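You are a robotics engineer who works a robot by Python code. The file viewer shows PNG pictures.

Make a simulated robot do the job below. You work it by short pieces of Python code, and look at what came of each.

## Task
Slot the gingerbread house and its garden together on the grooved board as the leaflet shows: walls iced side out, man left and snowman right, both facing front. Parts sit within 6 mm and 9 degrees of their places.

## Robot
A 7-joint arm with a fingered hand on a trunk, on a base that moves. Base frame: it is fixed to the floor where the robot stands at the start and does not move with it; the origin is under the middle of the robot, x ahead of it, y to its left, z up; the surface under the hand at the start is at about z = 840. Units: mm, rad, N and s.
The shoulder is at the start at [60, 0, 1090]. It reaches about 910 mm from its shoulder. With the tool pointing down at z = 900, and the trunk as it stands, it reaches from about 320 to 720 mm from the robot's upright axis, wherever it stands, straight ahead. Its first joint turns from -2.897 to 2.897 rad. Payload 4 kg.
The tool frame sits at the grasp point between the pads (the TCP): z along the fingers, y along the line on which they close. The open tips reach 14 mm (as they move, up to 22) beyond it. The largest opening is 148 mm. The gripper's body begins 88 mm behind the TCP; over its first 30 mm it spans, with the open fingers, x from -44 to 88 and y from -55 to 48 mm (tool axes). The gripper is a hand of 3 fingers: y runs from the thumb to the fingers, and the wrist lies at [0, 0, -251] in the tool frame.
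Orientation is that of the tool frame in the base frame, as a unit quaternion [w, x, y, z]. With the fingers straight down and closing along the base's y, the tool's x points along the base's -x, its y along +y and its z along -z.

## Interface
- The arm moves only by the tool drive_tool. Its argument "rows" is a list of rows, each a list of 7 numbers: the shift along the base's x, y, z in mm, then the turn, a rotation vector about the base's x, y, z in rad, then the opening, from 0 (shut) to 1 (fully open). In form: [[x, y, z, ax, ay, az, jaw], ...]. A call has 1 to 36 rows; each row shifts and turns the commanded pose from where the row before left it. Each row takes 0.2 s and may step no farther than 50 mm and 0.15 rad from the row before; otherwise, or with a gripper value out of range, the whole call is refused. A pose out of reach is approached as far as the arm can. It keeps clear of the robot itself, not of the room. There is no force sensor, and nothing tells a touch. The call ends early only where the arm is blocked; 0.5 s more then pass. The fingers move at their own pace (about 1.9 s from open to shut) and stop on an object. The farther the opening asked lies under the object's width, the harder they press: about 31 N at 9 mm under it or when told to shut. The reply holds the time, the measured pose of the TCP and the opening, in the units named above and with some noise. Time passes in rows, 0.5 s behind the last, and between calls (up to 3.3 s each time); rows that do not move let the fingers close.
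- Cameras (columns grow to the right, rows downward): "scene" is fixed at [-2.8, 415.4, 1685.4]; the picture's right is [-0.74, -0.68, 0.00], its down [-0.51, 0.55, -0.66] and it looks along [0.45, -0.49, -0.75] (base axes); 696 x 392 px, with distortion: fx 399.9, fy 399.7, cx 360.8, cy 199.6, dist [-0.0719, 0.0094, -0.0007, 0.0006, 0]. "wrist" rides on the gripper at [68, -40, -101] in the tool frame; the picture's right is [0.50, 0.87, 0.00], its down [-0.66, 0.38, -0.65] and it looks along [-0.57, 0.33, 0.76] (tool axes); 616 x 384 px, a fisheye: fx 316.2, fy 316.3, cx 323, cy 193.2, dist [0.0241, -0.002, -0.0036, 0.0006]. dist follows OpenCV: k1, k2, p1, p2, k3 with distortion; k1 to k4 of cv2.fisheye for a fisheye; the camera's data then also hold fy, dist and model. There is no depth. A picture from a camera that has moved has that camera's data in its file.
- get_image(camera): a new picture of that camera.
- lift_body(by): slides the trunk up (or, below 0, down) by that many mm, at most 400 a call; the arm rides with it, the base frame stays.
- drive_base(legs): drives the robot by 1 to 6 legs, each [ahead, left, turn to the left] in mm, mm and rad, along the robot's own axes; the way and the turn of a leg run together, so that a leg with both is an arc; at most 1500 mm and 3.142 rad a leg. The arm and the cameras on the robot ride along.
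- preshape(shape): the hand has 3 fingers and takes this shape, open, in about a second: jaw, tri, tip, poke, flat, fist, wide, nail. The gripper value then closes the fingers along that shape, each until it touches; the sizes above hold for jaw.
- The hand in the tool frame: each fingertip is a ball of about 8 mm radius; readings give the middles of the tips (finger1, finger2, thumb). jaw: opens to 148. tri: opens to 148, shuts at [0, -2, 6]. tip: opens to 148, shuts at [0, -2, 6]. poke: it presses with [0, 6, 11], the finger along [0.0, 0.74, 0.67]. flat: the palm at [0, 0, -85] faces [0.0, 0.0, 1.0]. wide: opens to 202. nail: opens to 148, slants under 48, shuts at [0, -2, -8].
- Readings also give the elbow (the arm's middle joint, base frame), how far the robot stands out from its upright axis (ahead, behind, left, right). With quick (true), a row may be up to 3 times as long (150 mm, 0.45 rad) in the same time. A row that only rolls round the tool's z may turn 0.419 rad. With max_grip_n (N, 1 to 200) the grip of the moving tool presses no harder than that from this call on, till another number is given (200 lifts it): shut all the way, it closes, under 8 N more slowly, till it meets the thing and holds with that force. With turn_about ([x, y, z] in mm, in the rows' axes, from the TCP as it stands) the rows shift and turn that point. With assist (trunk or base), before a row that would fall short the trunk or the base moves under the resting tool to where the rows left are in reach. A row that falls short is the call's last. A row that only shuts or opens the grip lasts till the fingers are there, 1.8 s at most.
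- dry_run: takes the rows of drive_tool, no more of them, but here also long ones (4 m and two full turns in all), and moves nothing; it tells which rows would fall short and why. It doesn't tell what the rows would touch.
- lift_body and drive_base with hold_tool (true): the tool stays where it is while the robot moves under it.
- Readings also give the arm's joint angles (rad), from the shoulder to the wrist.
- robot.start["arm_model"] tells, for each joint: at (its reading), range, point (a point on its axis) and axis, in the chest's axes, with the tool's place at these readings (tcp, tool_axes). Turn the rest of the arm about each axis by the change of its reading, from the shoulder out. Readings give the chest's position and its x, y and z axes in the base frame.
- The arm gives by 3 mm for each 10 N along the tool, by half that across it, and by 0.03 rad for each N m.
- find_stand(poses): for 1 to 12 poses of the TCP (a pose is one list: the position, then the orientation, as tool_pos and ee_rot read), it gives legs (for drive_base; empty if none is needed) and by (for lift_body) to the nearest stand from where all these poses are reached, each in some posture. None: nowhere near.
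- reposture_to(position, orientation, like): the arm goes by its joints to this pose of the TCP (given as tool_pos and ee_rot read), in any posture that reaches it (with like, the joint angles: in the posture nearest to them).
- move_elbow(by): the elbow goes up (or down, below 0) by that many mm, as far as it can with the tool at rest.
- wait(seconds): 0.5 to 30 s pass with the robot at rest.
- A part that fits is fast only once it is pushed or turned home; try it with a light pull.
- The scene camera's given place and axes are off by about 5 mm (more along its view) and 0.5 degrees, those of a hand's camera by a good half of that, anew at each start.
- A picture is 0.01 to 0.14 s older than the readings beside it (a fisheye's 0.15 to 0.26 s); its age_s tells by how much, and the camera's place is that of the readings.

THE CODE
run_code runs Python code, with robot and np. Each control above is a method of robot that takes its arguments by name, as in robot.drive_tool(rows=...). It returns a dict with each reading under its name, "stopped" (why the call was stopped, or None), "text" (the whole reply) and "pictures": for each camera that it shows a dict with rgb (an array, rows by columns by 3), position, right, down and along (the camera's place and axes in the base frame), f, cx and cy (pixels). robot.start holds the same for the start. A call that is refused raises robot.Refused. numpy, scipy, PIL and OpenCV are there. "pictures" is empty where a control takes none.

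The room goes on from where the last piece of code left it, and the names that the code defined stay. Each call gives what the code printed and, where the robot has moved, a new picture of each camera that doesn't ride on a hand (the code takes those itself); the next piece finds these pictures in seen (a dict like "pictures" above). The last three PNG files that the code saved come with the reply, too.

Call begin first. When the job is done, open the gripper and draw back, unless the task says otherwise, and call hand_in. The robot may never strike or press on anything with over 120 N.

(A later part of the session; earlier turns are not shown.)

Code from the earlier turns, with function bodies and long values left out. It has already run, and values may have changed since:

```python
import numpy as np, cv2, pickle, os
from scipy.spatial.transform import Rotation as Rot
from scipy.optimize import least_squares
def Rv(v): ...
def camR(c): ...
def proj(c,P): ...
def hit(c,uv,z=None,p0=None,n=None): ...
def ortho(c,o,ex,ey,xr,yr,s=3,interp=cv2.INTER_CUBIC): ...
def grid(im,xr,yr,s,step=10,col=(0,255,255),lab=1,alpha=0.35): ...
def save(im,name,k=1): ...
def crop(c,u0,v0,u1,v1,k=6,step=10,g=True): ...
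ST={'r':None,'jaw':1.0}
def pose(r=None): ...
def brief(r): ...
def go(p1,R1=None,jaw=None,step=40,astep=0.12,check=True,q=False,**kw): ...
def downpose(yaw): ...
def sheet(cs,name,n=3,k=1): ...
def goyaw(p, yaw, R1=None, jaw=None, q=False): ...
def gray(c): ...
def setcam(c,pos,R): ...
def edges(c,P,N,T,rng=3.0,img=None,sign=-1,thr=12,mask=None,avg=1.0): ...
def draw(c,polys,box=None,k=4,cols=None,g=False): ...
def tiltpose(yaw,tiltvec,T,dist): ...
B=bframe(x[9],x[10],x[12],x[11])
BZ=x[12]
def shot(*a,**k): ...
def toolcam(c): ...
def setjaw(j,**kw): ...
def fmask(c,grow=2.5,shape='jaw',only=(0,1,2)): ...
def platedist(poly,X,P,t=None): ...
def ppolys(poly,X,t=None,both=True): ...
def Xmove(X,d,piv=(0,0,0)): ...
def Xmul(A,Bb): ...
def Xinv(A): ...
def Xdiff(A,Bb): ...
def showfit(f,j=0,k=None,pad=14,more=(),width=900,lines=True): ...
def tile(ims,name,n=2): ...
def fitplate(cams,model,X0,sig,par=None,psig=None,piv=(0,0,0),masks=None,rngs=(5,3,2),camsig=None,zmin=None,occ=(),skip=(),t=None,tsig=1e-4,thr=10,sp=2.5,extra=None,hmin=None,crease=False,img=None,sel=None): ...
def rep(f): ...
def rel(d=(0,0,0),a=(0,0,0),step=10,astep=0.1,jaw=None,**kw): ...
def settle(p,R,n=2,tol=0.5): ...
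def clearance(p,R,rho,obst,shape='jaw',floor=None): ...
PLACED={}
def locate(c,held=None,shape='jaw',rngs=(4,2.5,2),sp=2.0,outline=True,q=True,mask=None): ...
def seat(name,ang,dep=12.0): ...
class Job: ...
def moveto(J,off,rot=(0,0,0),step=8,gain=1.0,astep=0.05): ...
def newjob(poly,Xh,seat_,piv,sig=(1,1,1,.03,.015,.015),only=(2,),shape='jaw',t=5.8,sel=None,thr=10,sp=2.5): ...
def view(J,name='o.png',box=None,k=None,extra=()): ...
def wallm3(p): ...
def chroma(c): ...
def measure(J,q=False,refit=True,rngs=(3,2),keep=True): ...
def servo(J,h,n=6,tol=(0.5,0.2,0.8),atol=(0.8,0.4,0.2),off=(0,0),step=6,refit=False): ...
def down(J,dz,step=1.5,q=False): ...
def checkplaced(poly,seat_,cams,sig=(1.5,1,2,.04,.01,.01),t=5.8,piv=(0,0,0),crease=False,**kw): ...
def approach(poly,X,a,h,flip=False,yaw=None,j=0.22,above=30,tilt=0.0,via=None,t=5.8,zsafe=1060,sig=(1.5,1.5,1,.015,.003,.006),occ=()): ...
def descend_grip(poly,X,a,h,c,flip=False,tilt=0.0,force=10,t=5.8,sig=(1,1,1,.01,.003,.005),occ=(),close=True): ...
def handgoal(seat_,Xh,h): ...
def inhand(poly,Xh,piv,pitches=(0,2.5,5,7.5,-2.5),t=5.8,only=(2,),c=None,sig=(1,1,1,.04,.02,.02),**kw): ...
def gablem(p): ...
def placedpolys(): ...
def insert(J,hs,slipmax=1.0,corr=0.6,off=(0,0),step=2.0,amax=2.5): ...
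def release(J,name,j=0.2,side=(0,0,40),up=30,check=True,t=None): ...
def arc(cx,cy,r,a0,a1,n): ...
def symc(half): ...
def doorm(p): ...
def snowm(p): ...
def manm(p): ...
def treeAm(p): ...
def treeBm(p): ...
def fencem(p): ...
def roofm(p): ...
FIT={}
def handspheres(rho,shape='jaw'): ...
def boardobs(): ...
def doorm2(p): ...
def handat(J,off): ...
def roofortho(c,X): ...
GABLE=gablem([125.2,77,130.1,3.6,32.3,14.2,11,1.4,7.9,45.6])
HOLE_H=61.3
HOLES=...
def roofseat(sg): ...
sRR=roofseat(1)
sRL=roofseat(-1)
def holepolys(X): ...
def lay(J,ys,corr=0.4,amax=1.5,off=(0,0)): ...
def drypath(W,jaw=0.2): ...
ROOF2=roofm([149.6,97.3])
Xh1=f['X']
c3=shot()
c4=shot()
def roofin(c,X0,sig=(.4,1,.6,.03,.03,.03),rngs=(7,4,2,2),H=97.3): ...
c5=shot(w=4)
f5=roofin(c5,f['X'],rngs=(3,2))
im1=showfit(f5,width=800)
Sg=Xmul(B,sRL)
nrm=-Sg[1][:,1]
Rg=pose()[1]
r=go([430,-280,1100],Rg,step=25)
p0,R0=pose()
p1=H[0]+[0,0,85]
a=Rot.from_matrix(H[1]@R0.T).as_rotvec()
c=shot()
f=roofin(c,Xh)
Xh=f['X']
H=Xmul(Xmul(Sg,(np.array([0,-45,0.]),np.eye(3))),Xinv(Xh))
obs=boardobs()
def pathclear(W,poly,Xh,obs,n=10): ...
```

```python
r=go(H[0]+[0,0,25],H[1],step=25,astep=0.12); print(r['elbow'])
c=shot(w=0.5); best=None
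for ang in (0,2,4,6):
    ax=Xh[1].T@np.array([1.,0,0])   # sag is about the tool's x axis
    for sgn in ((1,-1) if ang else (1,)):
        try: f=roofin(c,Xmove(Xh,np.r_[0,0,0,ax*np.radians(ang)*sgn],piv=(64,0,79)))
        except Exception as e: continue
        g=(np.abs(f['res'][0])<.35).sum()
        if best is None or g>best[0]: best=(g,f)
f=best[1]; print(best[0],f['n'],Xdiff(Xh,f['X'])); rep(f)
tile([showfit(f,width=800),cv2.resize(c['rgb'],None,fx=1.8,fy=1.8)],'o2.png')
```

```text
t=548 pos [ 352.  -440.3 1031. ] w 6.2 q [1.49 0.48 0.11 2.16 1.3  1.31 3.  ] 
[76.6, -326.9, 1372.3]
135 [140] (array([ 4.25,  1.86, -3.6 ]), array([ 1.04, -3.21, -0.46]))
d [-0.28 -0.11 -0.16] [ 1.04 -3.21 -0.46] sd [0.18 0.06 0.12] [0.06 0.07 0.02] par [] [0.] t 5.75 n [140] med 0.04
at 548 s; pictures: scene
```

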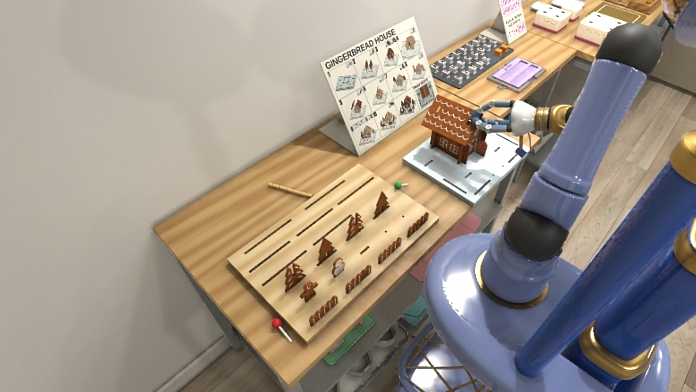

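```python
Xh=f['X']
J=newjob(ROOF2,Xh,sRL,(64,0,79),t=5.75); J.cut=False
HH=97.3-35.2; J.seat=Xmul(sRL,(np.array([0,0,HOLE_H-HH]),np.eye(3)))
HOLES2=[h+[0,HH-HOLE_H] for h in HOLES]
def rmeasure(J,c=None):
    c=c or shot(w=0.5); f=roofin(c,J.Xh,rngs=(5,3,2)); J.f=f; J.slip=Xdiff(J.Xh,f['X']); J.Xh=f['X']
    cc=locate(c,(J.poly,J.Xh),sp=0.8); J.c=cc; J.Xw=Xmul((cc['hp'],cc['hR']),J.Xh); J.goal=Xmul(B,J.seat); J.e=Xdiff(J.goal,J.Xw)
    D=Xmul(Xinv(J.goal),J.Xw); J.he=np.array([D[0]+D[1]@[s*50,0,HH]-[s*50,0,HH] for s in (1,-1)])
    print('t %.1f'%ST['r']['clock'],'near',J.he[0],'far',J.he[1],'rot',J.e[1],'| slip',J.slip[1],f['n'],'%.2f'%f['med'],'| loc',cc['loc']['x'][:3],cc['loc']['n'],'%.2f'%cc['loc']['med'],'q7',ST['r']['joint angles'][6])
rmeasure(J,c)
Hs=handat(J,[0,0,0]); print(clearance(Hs[0],Hs[1],12,obs,floor=BZ)); H1=handat(J,[0,-28,0])
ok=drypath([H1,Hs],0)
if ok:
    moveto(J,[0,-28,0],step=8); rmeasure(J)
    moveto(J,[0,-16,0],step=5); rmeasure(J)
def hp2(X): return [p for h in HOLES2 for p in ppolys(h,X,5.75)]
view(J,box=(130,0,480,260),extra=hp2(J.Xw)+ppolys(GABLE,Xmul(B,PLACED['front'][1])))
```

```text
t 548.0 near [  0.67 -61.66  16.36] far [  0.83 -60.62  10.74] rot [ 1.33 -3.23 -0.56] | slip [-0.   -0.01 -0.  ] [140] 0.04 | loc [-0.26  0.01 -0.3 ] 3 0.13 q7 3.005
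{'front': 3.7, 'roofR': 8.0, 'wallL': 31.1, 'door': 35.3, 'wallR': 37.0}
rows [1, 2]
every row is in reach
t 549.9 near [ -0.02 -27.6    0.28] far [ -0.02 -26.9   -0.3 ] rot [-0.23 -0.33 -0.4 ] | slip [ 0.12 -0.15 -0.05] [145] 0.07 | loc [-0.68 -0.11 -0.83] 14 0.12 q7 2.897
t 551.3 near [  0.12 -15.19  -0.47] far [  0.12 -15.37   0.18] rot [0.19 0.37 0.1 ] | slip [-0.06  0.07 -0.19] [93] 0.08 | loc [-0.38  0.09 -0.73] 17 0.12 q7 2.869
at 551 s; pictures: scene, o.png
```

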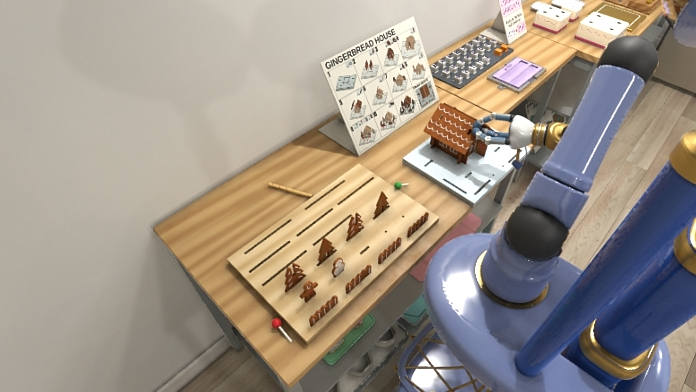

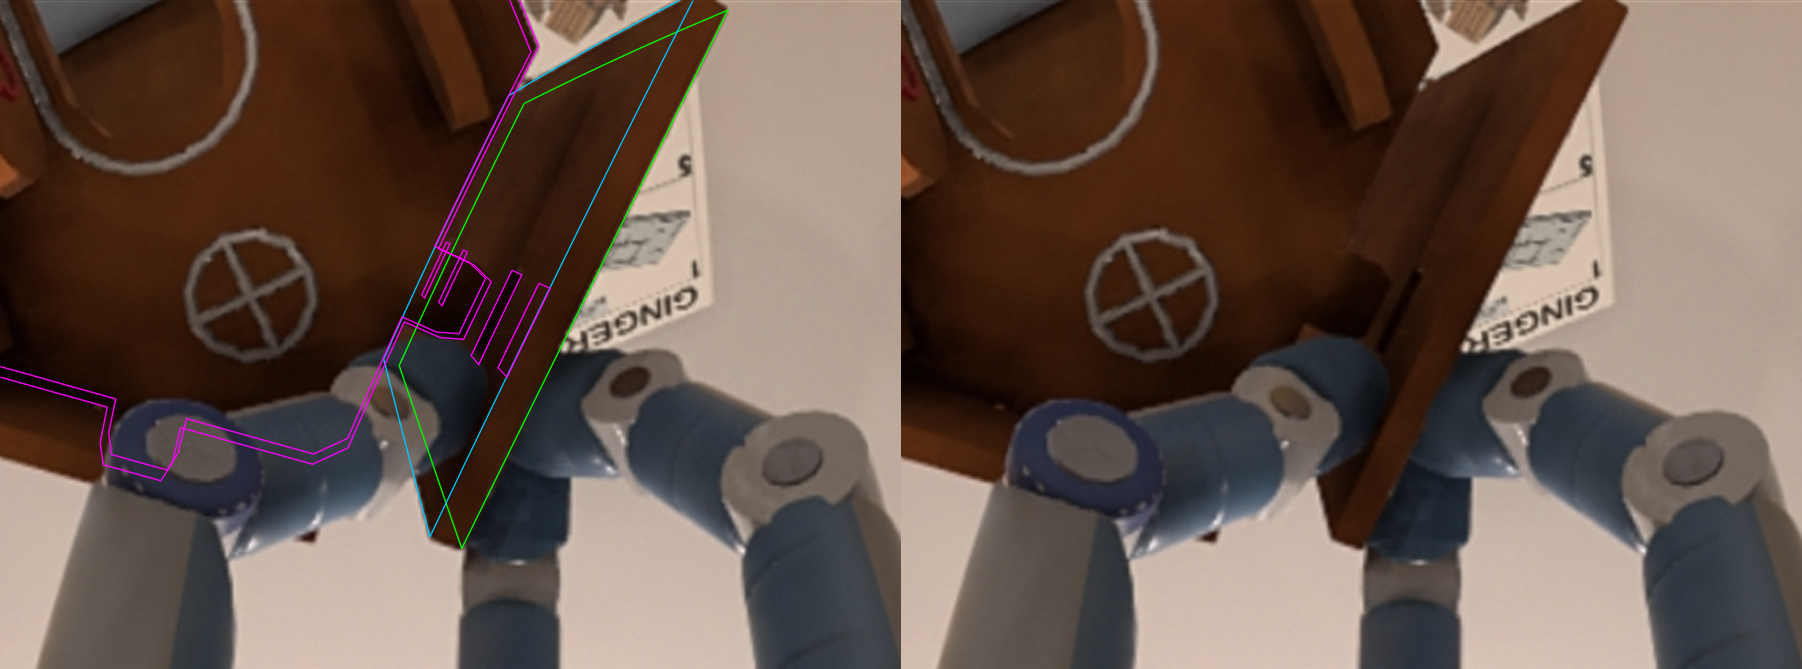

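```python
_roofin=roofin
def rstep(J,y,gain=0.5):
    m=J.he.mean(0); rel(J.goal[1]@np.array([-m[0]*gain,y-m[1],-m[2]*gain]),step=2); rmeasure(J)
    return np.abs(J.slip[1]).max()<0.9 and abs(J.he[0,1]-J.he[1,1])<2.0
for y in [-10,-7,-4]:
    ok=rstep(J,y)
    if not ok: print('halt'); break
view(J,box=(200,0,440,260),extra=hp2(J.Xw)+ppolys(GABLE,Xmul(B,PLACED['front'][1])))
s=robot.get_image(camera='scene')['pictures']['scene']; save(crop(s,410,85,520,175,9,g=False),'s.png')
```

```text
t 552.8 near [  0.28 -10.83  -0.86] far [  0.28 -11.31  -0.44] rot [0.19 0.24 0.27] | slip [ 0.03 -0.06  0.1 ] [66] 0.05 | loc [-0.55  0.19 -1.35] 17 0.13 q7 2.868
t 554.2 near [-0.18 -7.14  0.17] far [-0.17 -7.45  0.92] rot [0.15 0.43 0.18] | slip [-0.02  0.12 -0.15] [59] 0.05 | loc [-0.32 -0.13 -0.31] 18 0.11 q7 2.869
t 555.2 near [ 0.21 -4.08 -0.1 ] far [ 0.21 -4.08  0.61] rot [ 0.1   0.41 -0.  ] | slip [-0.05  0.03 -0.14] [56] 0.08 | loc [-0.35 -0.18 -0.66] 20 0.10 q7 2.868
at 555 s; pictures: scene, o.png, s.png
```

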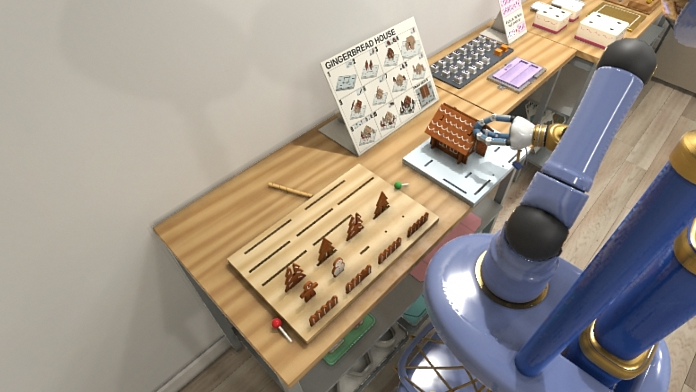

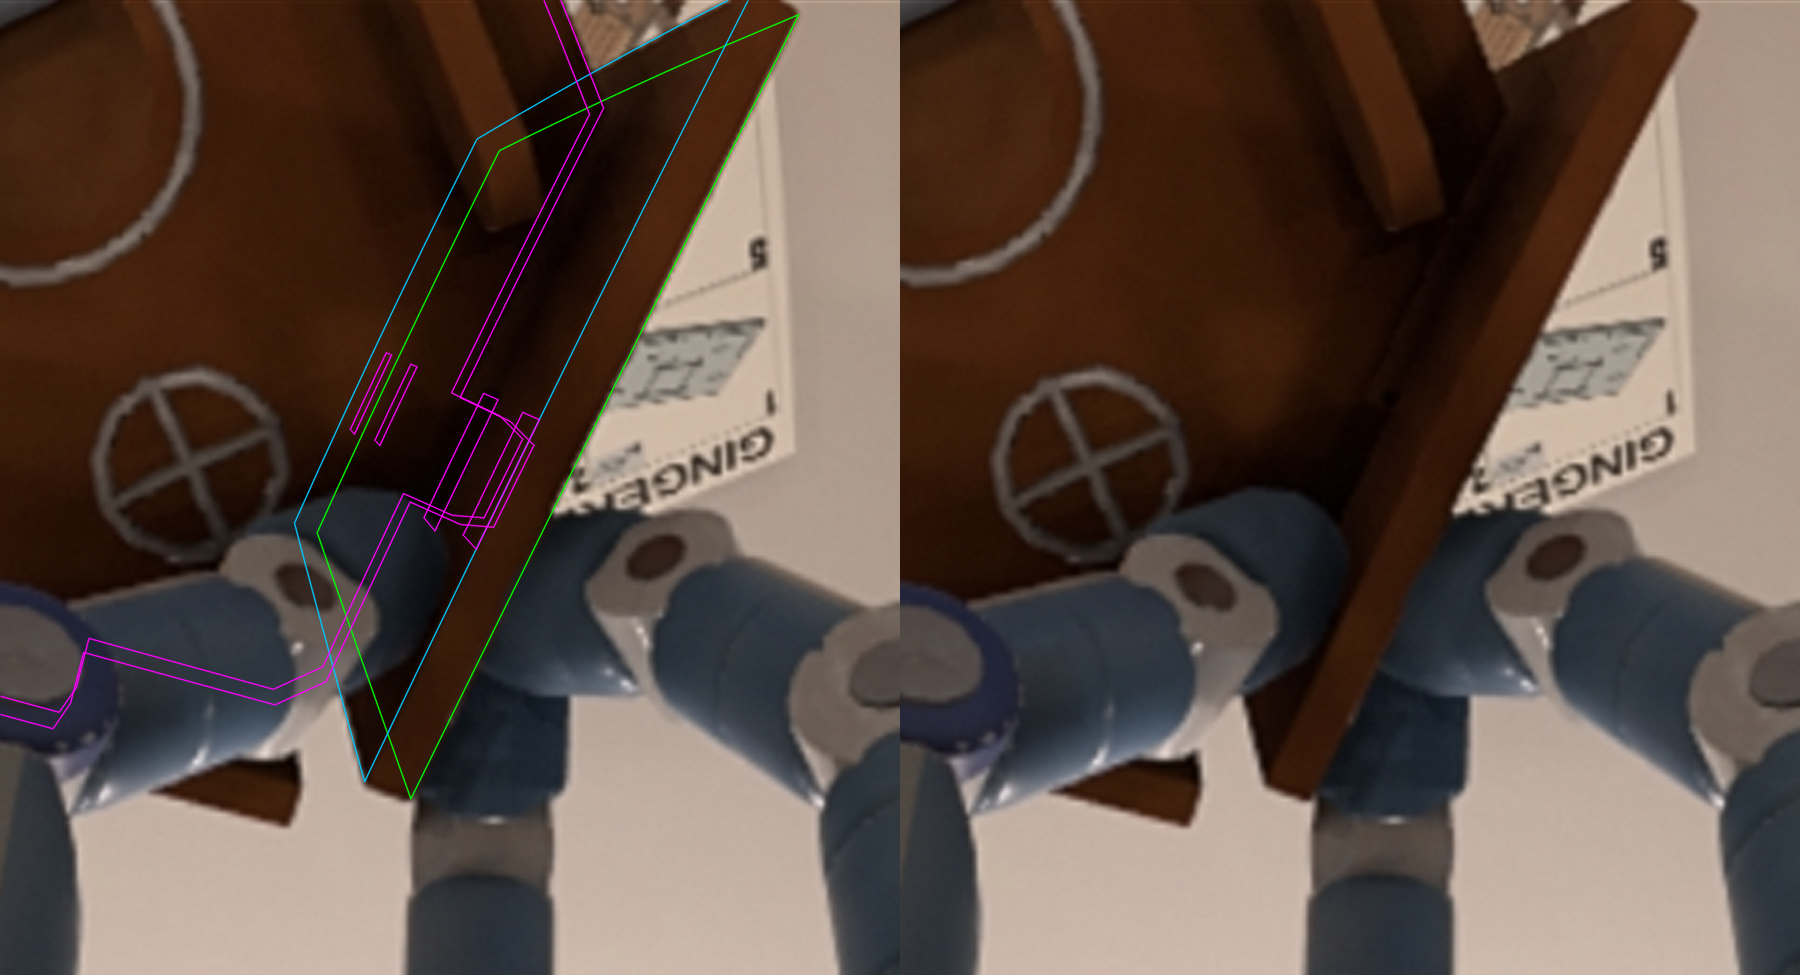

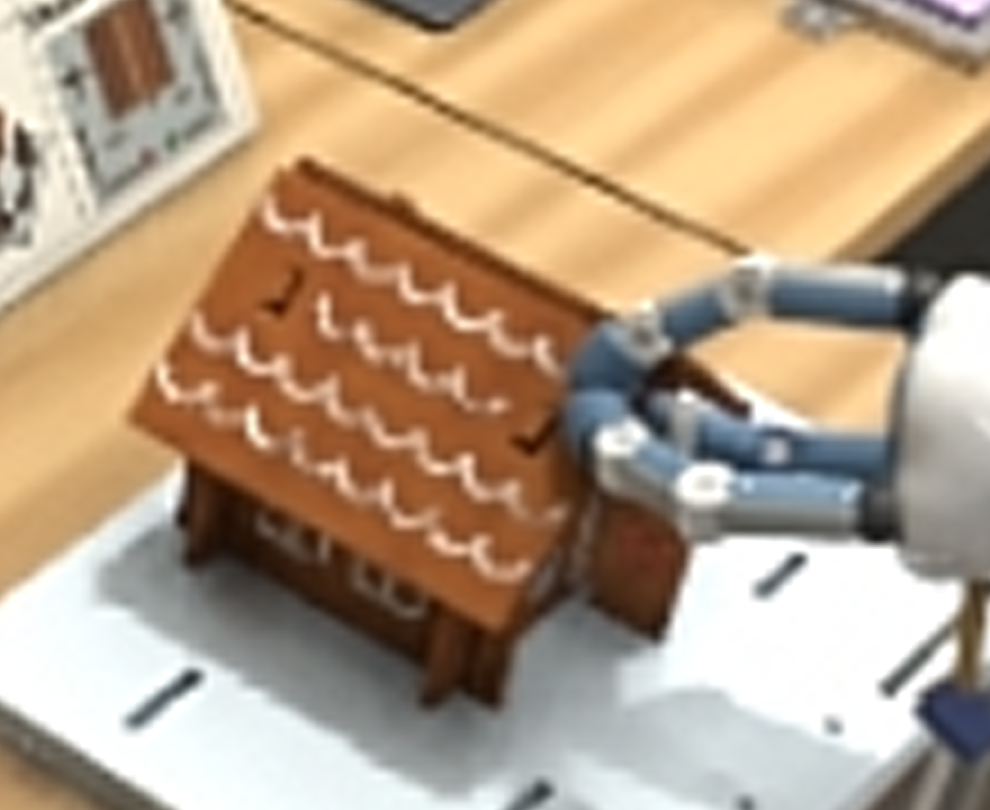

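```python
rstep(J,-0.6)
setjaw(0.15); c1=shot()
rel(J.goal[1]@[30,0,3],step=4); c2=shot()
rel(J.goal[1]@[25,0,0]+[0,0,25],step=10); c3=shot(); brief(ST['r'])
f=checkplaced(ROOF2,J.seat,[c1,c2,c3],t=5.75,sig=(1.5,1,2,.01,.01,.01),piv=(0,0,61)); PLACED['roofL']=(ROOF2,Xmul(Xinv(B),f['X']))
tile([showfit(f,1,width=700),cv2.resize(c3['rgb'],None,fx=1.5,fy=1.5)],'o.png')
s=robot.get_image(camera='scene')['pictures']['scene']; save(crop(s,410,85,520,175,9,g=False),'s.png')
```

```text
t 556.5 near [-0.49 -0.4  -0.08] far [-0.48 -0.25  1.07] rot [-0.28  0.66 -0.08] | slip [-0.37  0.23 -0.12] [56] 0.06 | loc [-0.28 -0.09 -0.73] 20 0.12 q7 2.868
t=563 pos [ 296.  -467.8 1000.8] w 22.1 q [1.58 0.62 0.03 2.1  1.24 1.43 2.9 ] 
stands at [ 0.33 -1.22 -0.56] [ 0.   -0.25  0.27] n [47, 59, 32] med 0.09 board shift [ 0.73 -0.24  0.6 ]
at 563 s; pictures: scene, o.png, s.png
```

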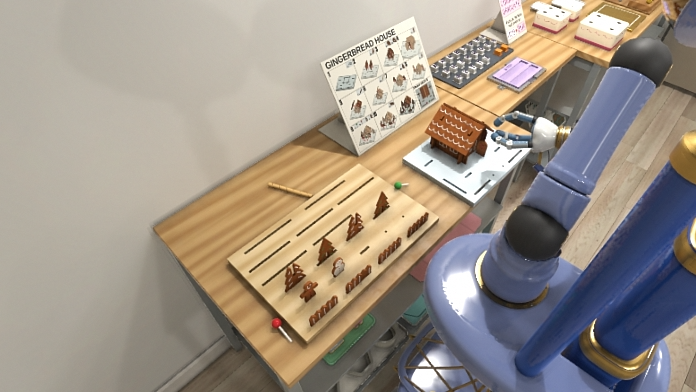

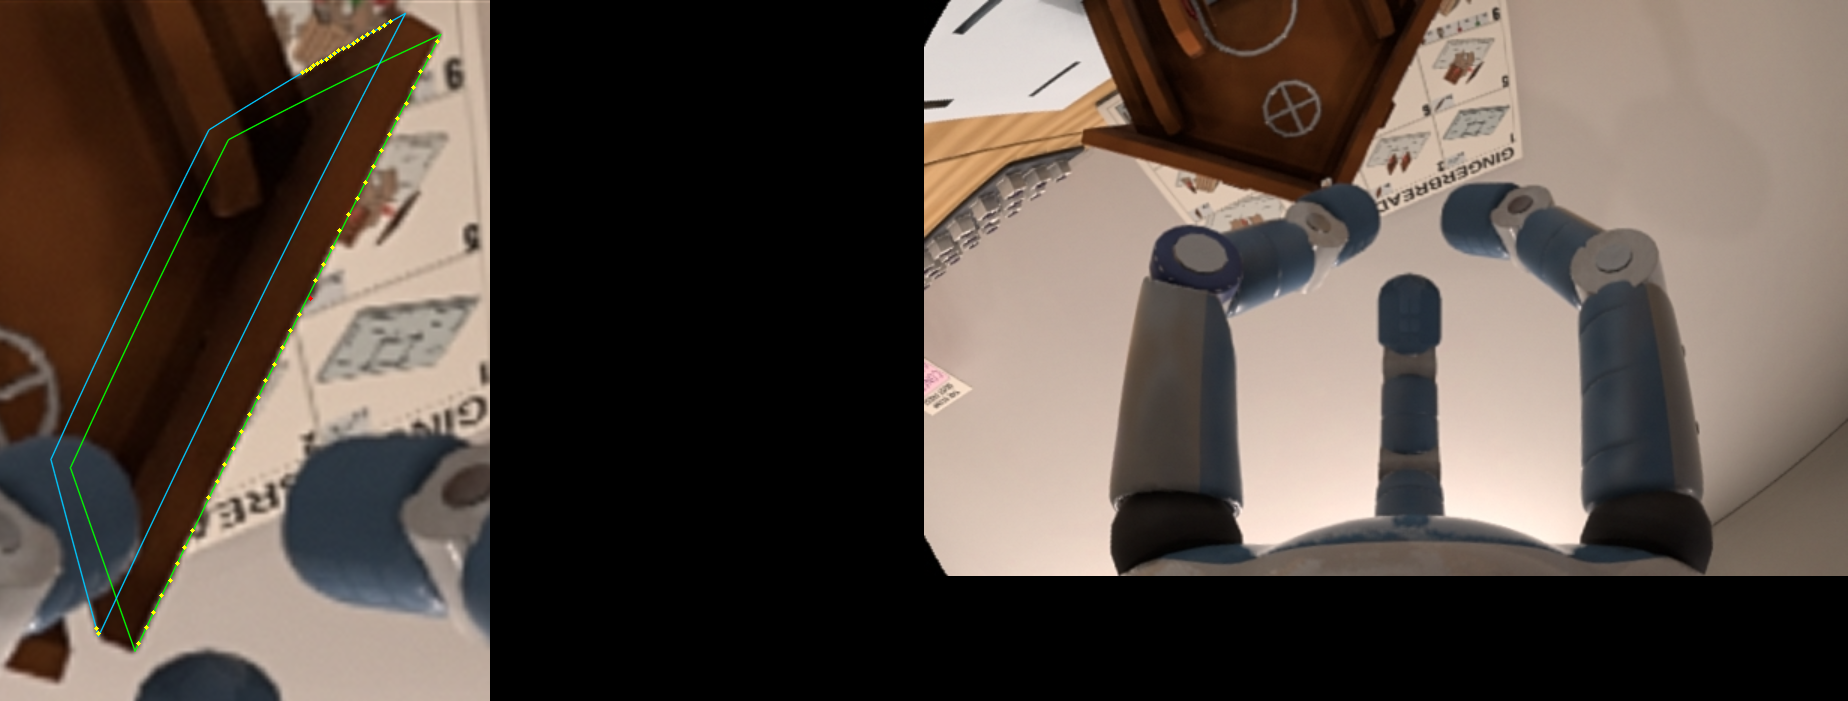

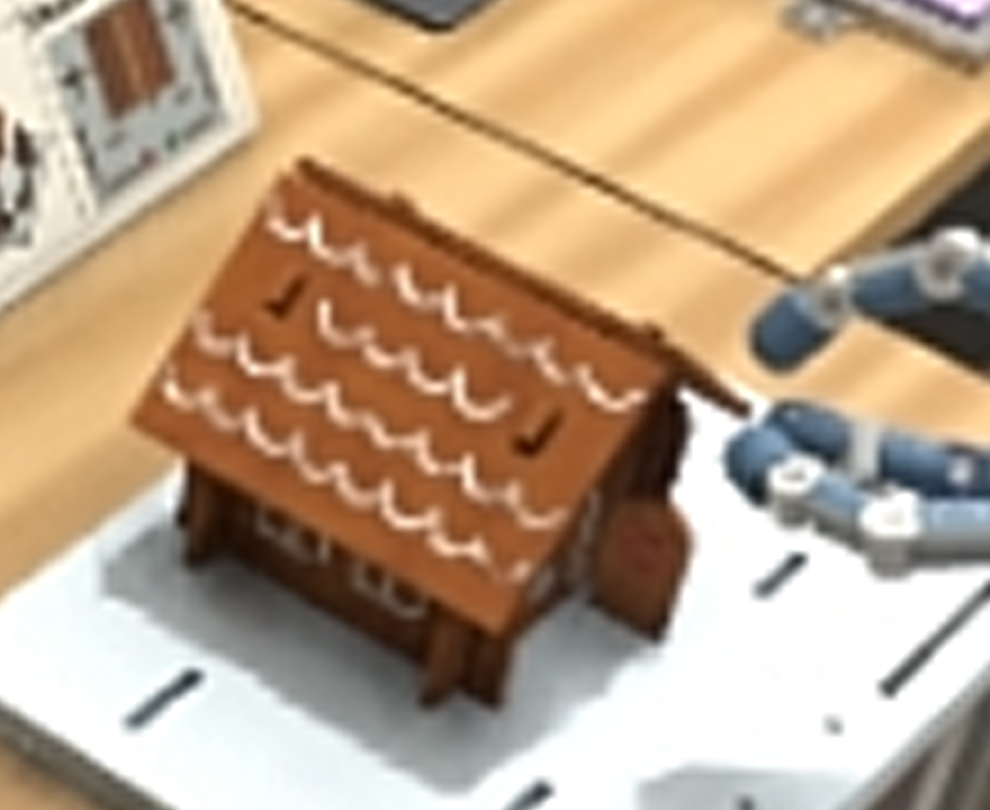

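```python
W=[([310,-430,1070],downpose(-4.6)),([400,-420,1080],downpose(-3.3))]
print(pathclear(W,None,(np.zeros(3),np.eye(3)*0.001),boardobs()))
go(*W[0]); ST['yaw']=-4.6; setjaw(1)
HV2=[]
for yaw,T,d in [(-3.3,[420,-487,960],245),(-2.1,[420,-487,960],245),(-0.52,[420,-487,960],245)]:
    p,R,zm=tiltpose(yaw,[0,0,0],T,d); goyaw(p,yaw,R); HV2.append(shot())
goyaw([480,-250,1060],-0.52,q=True)
SV=[]
for p,yaw in [([600,-40,990],-0.52),([630,20,960],-1.5),([650,-70,960],0.5)]:
    try: goyaw(p,yaw)
    except RuntimeError as e: print('skip',str(e)[:200]); continue
    SV.append(shot())
sheet(HV2+SV,'sheet.png',2,1.5)
```

```text
(np.float64(50.6), 37.2)
t=568 pos [ 310.7 -429.7 1069.3] w 22.1 q [ 1.04  0.12  0.21  1.88 -0.02  1.14  2.2 ] 
t=572 pos [ 493.1 -457.4 1041.2] w 147.5 q [ 0.93  0.65  0.49  1.25 -0.3   1.32  1.29] 
t=575 pos [ 420.3 -410.  1037.5] w 147.5 q [ 1.24  0.43  0.79  1.68 -0.33  1.17  0.15] 
t=578 pos [ 342.5 -486.9 1038.2] w 147.5 q [ 1.71  0.58  1.16  1.69 -0.55  1.25 -1.48] 
t=582 pos [601.1 -40.7 990.1] w 147.5 q [ 0.33  0.87  0.93  1.27 -0.68  1.34 -0.46] 
t=585 pos [631.3  22.  958.6] w 147.5 q [ 0.04  0.96  0.69  1.03 -0.57  1.32  0.49] 
t=589 pos [649.9 -71.6 959.8] w 147.5 q [ 0.32  1.07  1.02  1.04 -0.85  1.42 -1.56]
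at 589 s; pictures: scene, sheet.png
```

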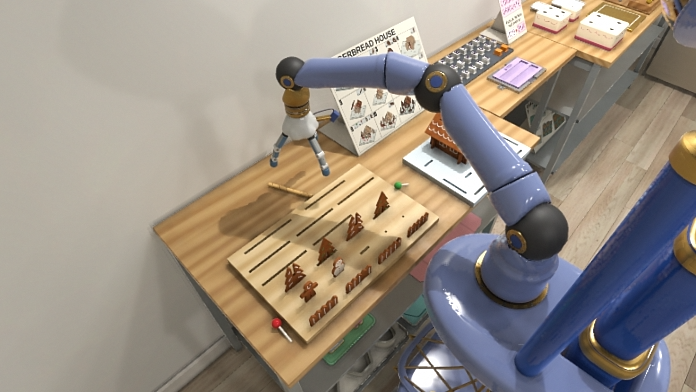

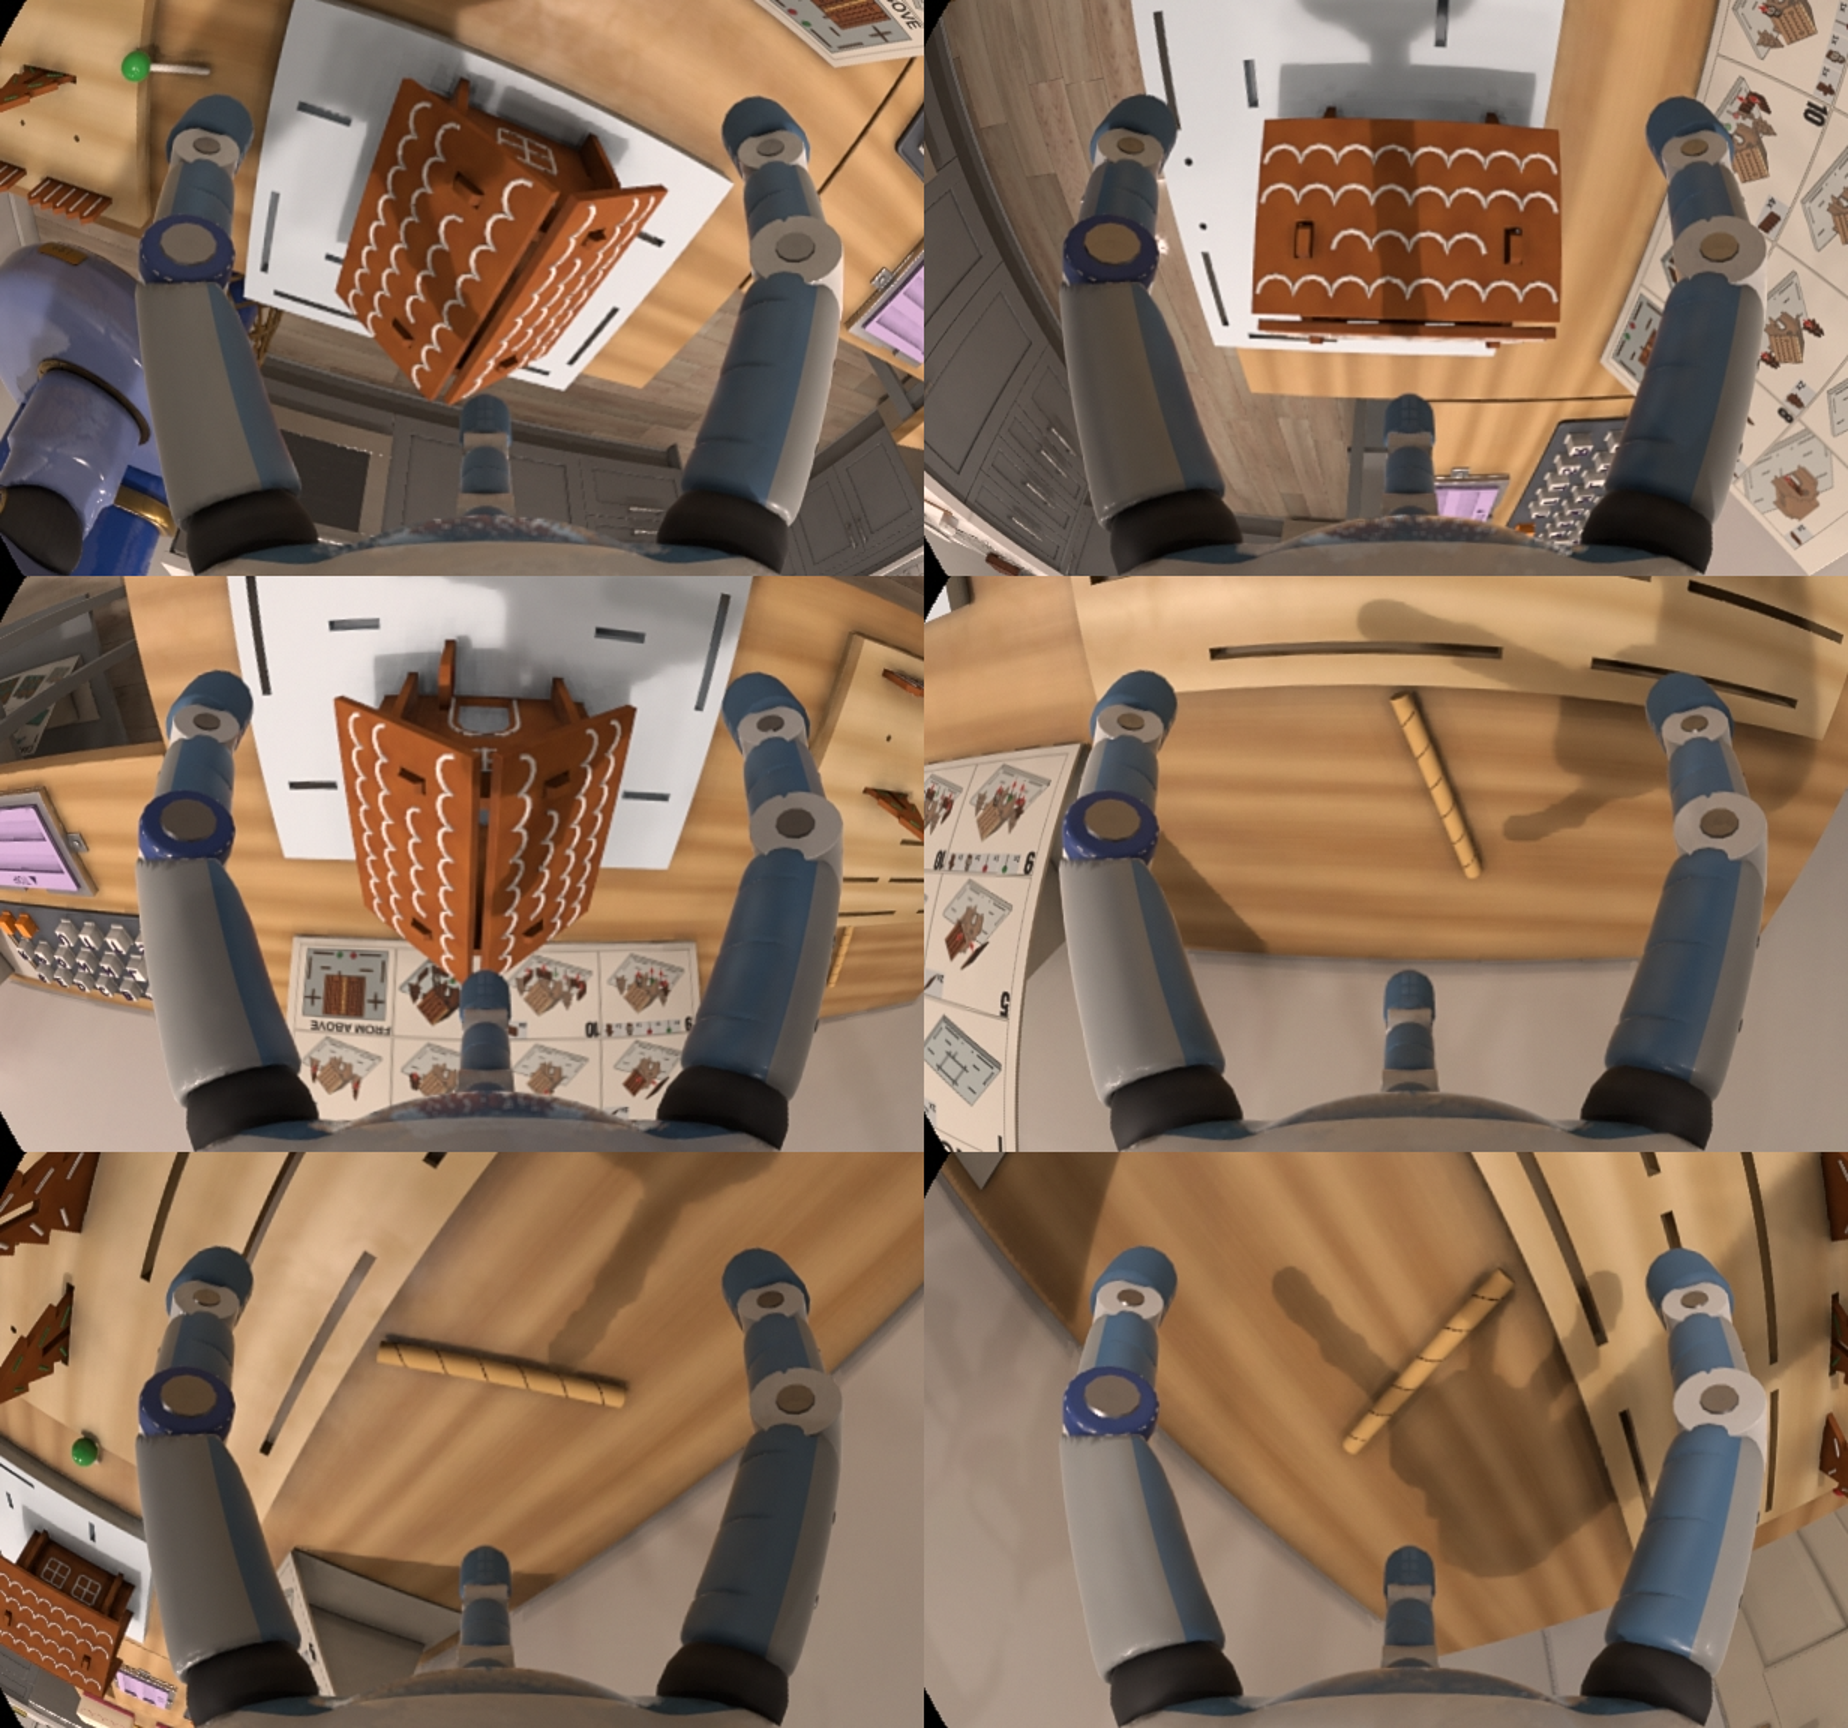

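```python
cs=[locate(c) for c in HV2]
for c in cs: print(c['loc']['x'][:3],c['loc']['n'],c['loc']['med'])
for k,s0 in [('roofR',sRR),('roofL',sRL)]:
    poly,X=PLACED.pop(k)
    f=fitplate(cs,roofm,Xmul(B,s0),[1.5,1.5,2,.01,.01,.01],[149.6,97],[.2,.7],rngs=(4,2,2),t=5.75,camsig=np.array([.15,.15,.15,.0004,.0004,.0004]),occ=[(p,Xmul(B,X_)) for p,X_ in PLACED.values()],piv=(0,0,61)); rep(f)
    PLACED[k]=(f['poly'],Xmul(Xinv(B),f['X'])); FIT[k]=f
    Xb=PLACED[k][1]; Hh=f['par'][1]
    print(k,'ridge edge (board frame)',[ (Xb[0]+Xb[1]@[a,y,Hh]).round(1).tolist() for a in (-74.8,74.8) for y in (-2.9,2.9)])
TZ=840.0
ims=[]
for c in SV:
    im=ortho(c,[0,0,TZ+5.5],[0,-1,0],[-1,0,0],(-30,90),(-750,-590),5); ims.append(grid(im,(-30,90),(-750,-590),5,10,alpha=.25))
tile(ims,'o.png',3)
```

```text
[ 0.58  0.16 -0.32] 115 0.11434999171748195
[ 0.08  0.7  -0.17] 100 0.14345220104366418
[-0.29 -0.2   0.7 ] 110 0.0974096499233451
d [ 0.72 -0.4  -3.18] [1.47 0.18 0.06] sd [0.16 0.13 0.3 ] [0.04 0.1  0.03] par [149.11 100.03] [0.15 0.22 0.  ] t 5.75 n [114, 158, 110] med 0.12
roofR ridge edge (board frame) [[6.4, -28.2, 125.8], [2.4, -28.2, 121.6], [6.6, 121.4, 125.4], [2.6, 121.4, 121.1]]
d [ 0.59 -0.36 -1.01] [0.09 0.01 0.03] sd [0.12 0.16 0.16] [0.09 0.04 0.04] par [149.29  97.46] [0.11 0.11 0.  ] t 5.75 n [106, 169, 106] med 0.11
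roofL ridge edge (board frame) [[-5.2, 119.9, 124.7], [-1.4, 119.9, 120.4], [-5.2, -29.7, 124.6], [-1.3, -29.7, 120.3]]
at 589 s; pictures: o.png
```

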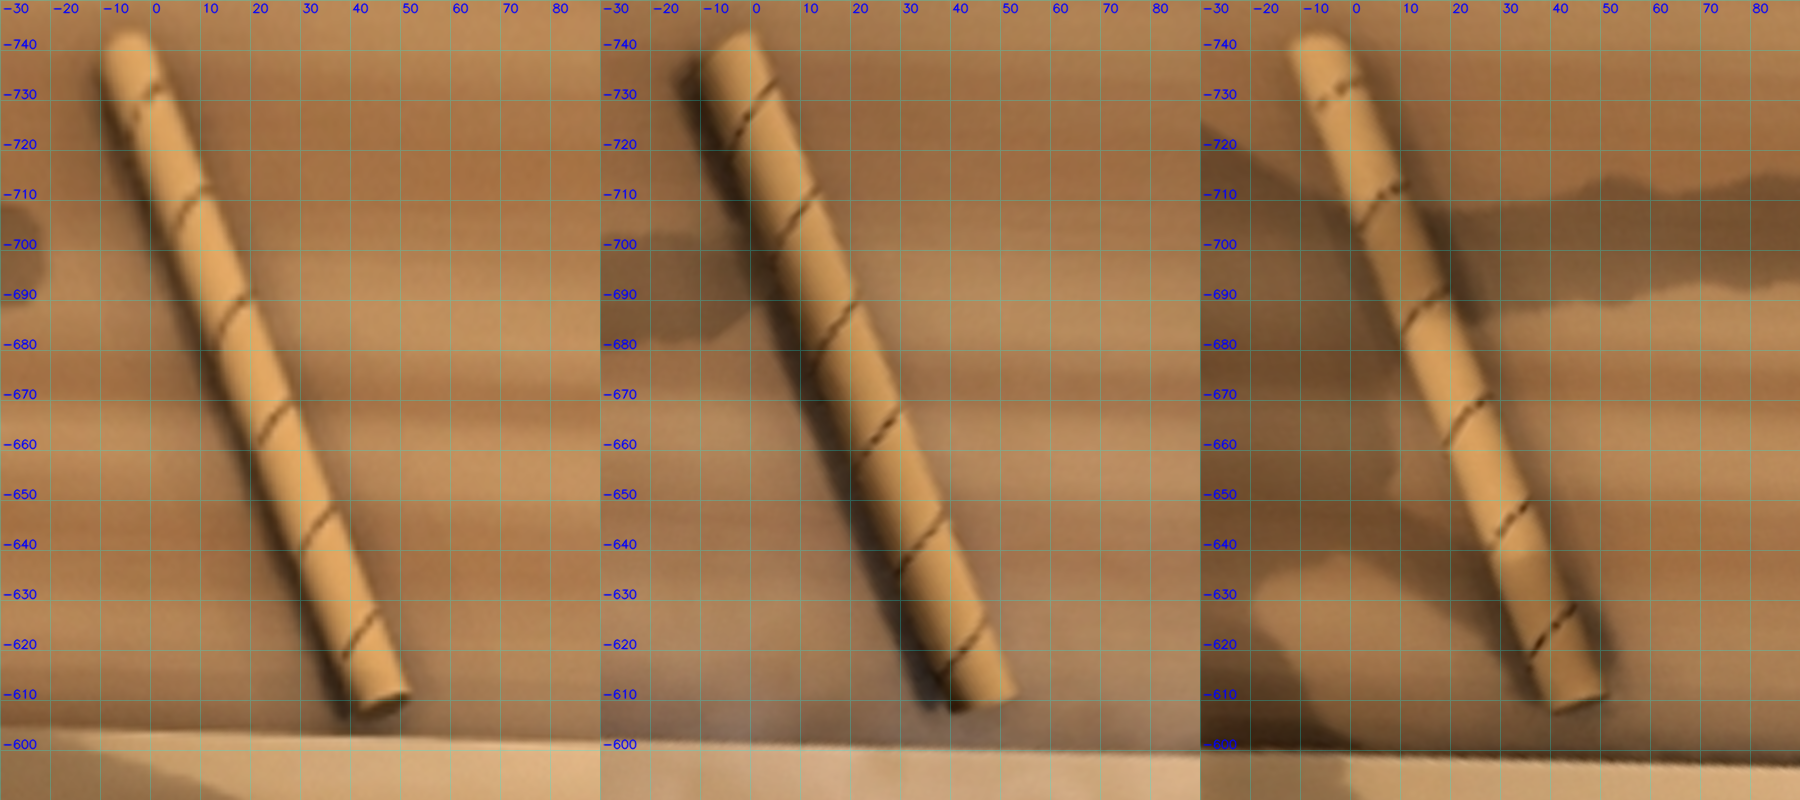

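```python
from scipy.ndimage import gaussian_filter
def hp_(im): 
    g=np.log(im.astype(float).mean(2)+5); return g-gaussian_filter(g,14)
def texz(ca,cb,xr,yr,zs):
    out=[]
    for z in zs:
        a=hp_(ortho(ca,[0,0,z],[1,0,0],[0,1,0],xr,yr,1.5)); b=hp_(ortho(cb,[0,0,z],[1,0,0],[0,1,0],xr,yr,1.5))
        a=gaussian_filter(a,1.2)[12:-12,12:-12]; b=gaussian_filter(b,1.2)[12:-12,12:-12]
        out.append(np.corrcoef(a.ravel(),b.ravel())[0,1])
    return np.array(out)
zs=np.arange(834,848,0.5)
for ia,ib,xr,yr in [(0,1,(640,760),(-110,-60)),(0,1,(700,780),(-90,-25))]:
    o=texz(SV[ia],SV[ib],xr,yr,zs); print(zs[o.argmax()],o.max())
# table edge and leaflet foot as further cues; stick: fit a cylinder to its outline
def cylfit(cams,A,Bq,r,rng=3,img=None,sign=0,fr=(0.06,0.94),camsig=.4,rsig=1,thr=6,masks=None,iters=3,n=30):
    x=np.r_[A,Bq,r,np.zeros(3*len(cams))].astype(float); x0=x.copy(); t=np.linspace(*fr,n)[:,None]
    def pts(x,j,c):
        a,b=x[:3],x[3:6]; d=(b-a)/np.linalg.norm(b-a); P=a+(b-a)*t; cp=np.array(c['position'])+x[7+3*j:10+3*j]
        n_=np.cross(d,P-cp); n_/=np.linalg.norm(n_,axis=1)[:,None]; N=np.vstack([n_,-n_])
        return setcam(c,cp,camR(c)),np.vstack([P,P])+N*x[6],N,np.tile(d,(2*len(t),1))
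    for it in range(iters):
        O=[]
        for j,c in enumerate(cams):
            cc,P,N,T=pts(x,j,c); O.append(edges(cc,P,N,T,rng if it==0 else 2,img=img(c) if img else gray(c),sign=sign,thr=thr,mask=masks[j] if masks else None))
        def res(x):
            out=[]
            for j,c in enumerate(cams):
                cc,P,N,T=pts(x,j,c); i,uv,nn,b=O[j]; r_=((proj(cc,P[i])-uv)*nn).sum(1)/.3; out.append(np.sign(r_)*np.sqrt(np.log1p(r_*r_)))
            d0=(x0[3:6]-x0[:3]); d0/=np.linalg.norm(d0)
            return np.r_[np.concatenate(out),(x[:6]-x0[:6])/3,[(x[:3]-x0[:3])@d0*10,(x[3:6]-x0[3:6])@d0*10,(x[6]-r)/rsig],x[7:]/camsig]
        x=least_squares(res,x).x
    return x[:3],x[3:6],x[6],[len(o[0]) for o in O],O
yel=lambda c:c['rgb'].astype(float)@np.array([.4,1,-1.])
A_,B_,r_,n_,O=cylfit(SV,[609,-46,847],[741,5,847],5.5,img=yel,sign=-1,thr=3); print(A_,B_,r_,n_)
tile([draw(c,[[A_,B_]],(int(proj(c,(A_+B_)/2)[0,0])-100,int(proj(c,(A_+B_)/2)[0,1])-80,int(proj(c,(A_+B_)/2)[0,0])+100,int(proj(c,(A_+B_)/2)[0,1])+80),3.2) for c in SV],'o.png',3)
for c in SV[:1]: print(hit(c,[(1400-924)/1.5,(960-576)/1.5],z=841))
```

```text
834.5 0.9859868769300759
837.0 0.9699668644253028
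[609.11 -46.28 846.8 ] [740.67   5.86 846.64] 5.364861327965222 [60, 44, 59]
[[843.98 -48.17 841.  ]]
at 589 s; pictures: o.png
```

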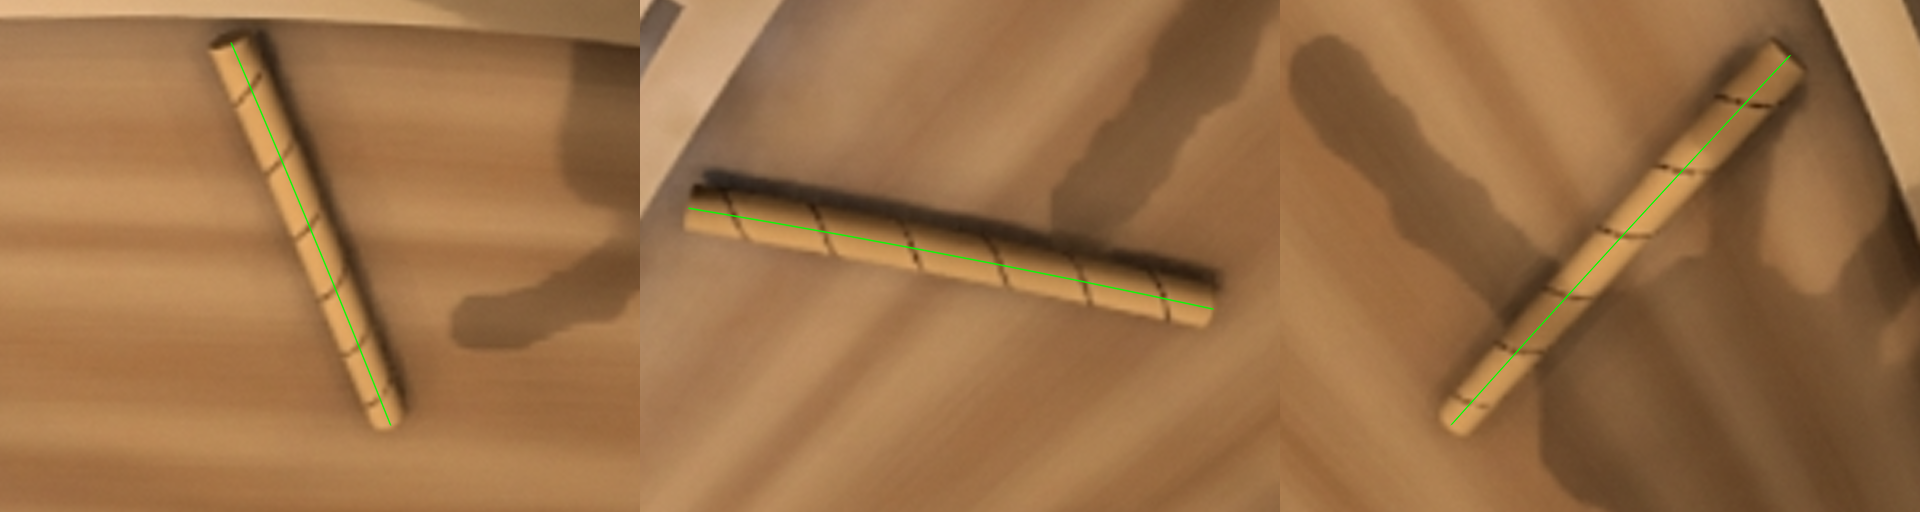

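```python
TZ=841.3; SA,SB=A_,B_; SC=(SA+SB)/2; sd_=(SB-SA)/np.linalg.norm(SB-SA); syaw=np.arctan2(sd_[1],sd_[0]); print(SC,np.degrees(syaw),np.linalg.norm(SB-SA))
r=robot.preshape(shape='nail'); ST['r']=r; ST['jaw']=1
setjaw(0.22,max_grip_n=5)
Rs=downpose(syaw); ps=np.r_[SC[:2],TZ]+Rs[:,1]*5.0
goyaw(ps+[0,0,70],syaw); go(ps+[0,0,20],Rs,step=12); c=settle(ps+[0,0,16],Rs,n=1); print(c['hp']-ps,c['tips'].tolist())
def cylpolys(A,Bq,r,cam):
    d=(Bq-A)/np.linalg.norm(Bq-A); out=[]; t=np.linspace(0,1,8)[:,None]; P=A+(Bq-A)*t; n=np.cross(d,P-cam['position']); n/=np.linalg.norm(n,axis=1)[:,None]
    e1=np.cross(d,[.1,.2,1]); e1/=np.linalg.norm(e1); e2=np.cross(d,e1); a=np.linspace(0,2*np.pi,17)[:,None]
    return [P+n*r,P-n*r,A+r*(np.cos(a)*e1+np.sin(a)*e2),Bq+r*(np.cos(a)*e1+np.sin(a)*e2)]
save(draw(c,cylpolys(SA,SB,5.4,c),k=2),'w.png')
```

```text
[674.89 -20.21 846.72] 21.619005775455065 141.51505686299413
t=594 pos [672.4 -15.2 911.9] w 33.2 q [ 0.13  1.2   0.94  0.83 -0.87  1.41 -1.42] 
t=595 pos [673.6 -16.2 860.8] w 33.2 q [ 0.14  1.28  0.94  0.86 -0.92  1.33 -1.4 ] 
[-0.6   0.02 15.92] [[20.5, 11.5, -7.4], [-20.8, 12.5, -7.7], [0.3, -23.7, -8.5]]
at 597 s; pictures: scene, w.png
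```

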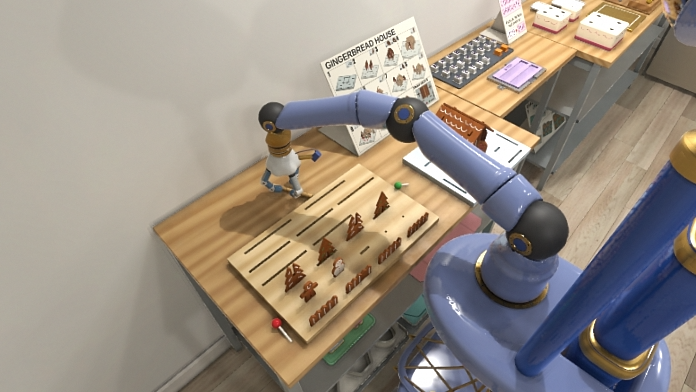

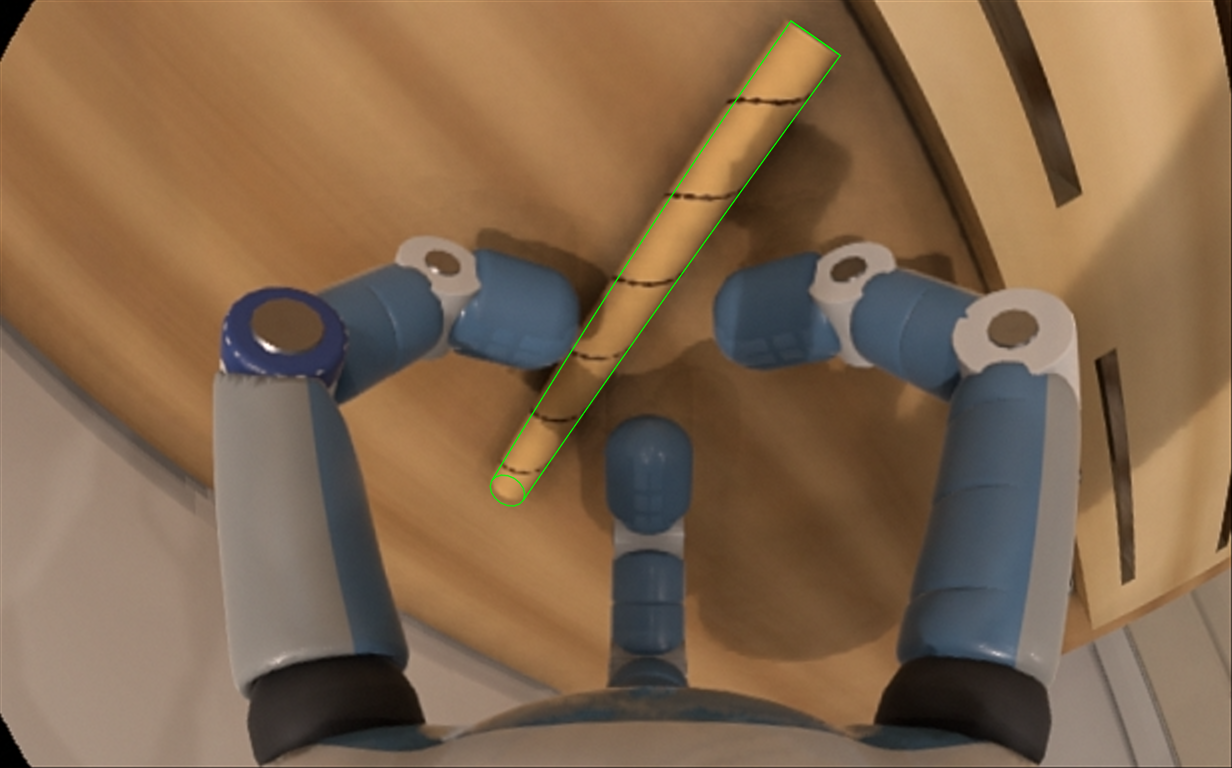

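```python
rel([0.5,0,-12],step=4); c=shot(); print(c['hp']-ps,c['tips'][:,2])
for i in range(3):
    z0=c['hp'][2]; dz=min(2.0,z0-TZ+0.4)
    if dz<0.4: break
    rel([0,0,-dz],step=1); c=shot(); print(c['hp']-ps,c['tips'][:,2])
    if z0-c['hp'][2]<0.3*dz: break
setjaw(0,max_grip_n=5); rel(); c1=shot(); print(c1['grip'],c1['tips'].tolist(),c1['hp']-ps)
rel([0,0,32],step=8); c2=shot(); print(c2['grip'],c2['tips'].tolist())
tile([crop(c,160,0,480,300,3,g=False) for c in (c1,c2)],'o.png')
```

```text
[-0.07  0.08  4.51] [-7.4 -7.7 -8.5]
[-0.41 -0.34  2.23] [-7.4 -7.7 -8.5]
[-1.17  0.57 -1.04] [-7.4 -7.7 -8.5]
9.5 [[6.3, 4.7, -9.6], [-7.5, 4.6, -8.0], [0.5, -18.6, -8.0]] [-1.18  0.57 -1.1 ]
9.5 [[6.3, 4.7, -9.6], [-7.5, 4.6, -8.0], [0.5, -18.6, -8.0]]
at 606 s; pictures: scene, o.png
```

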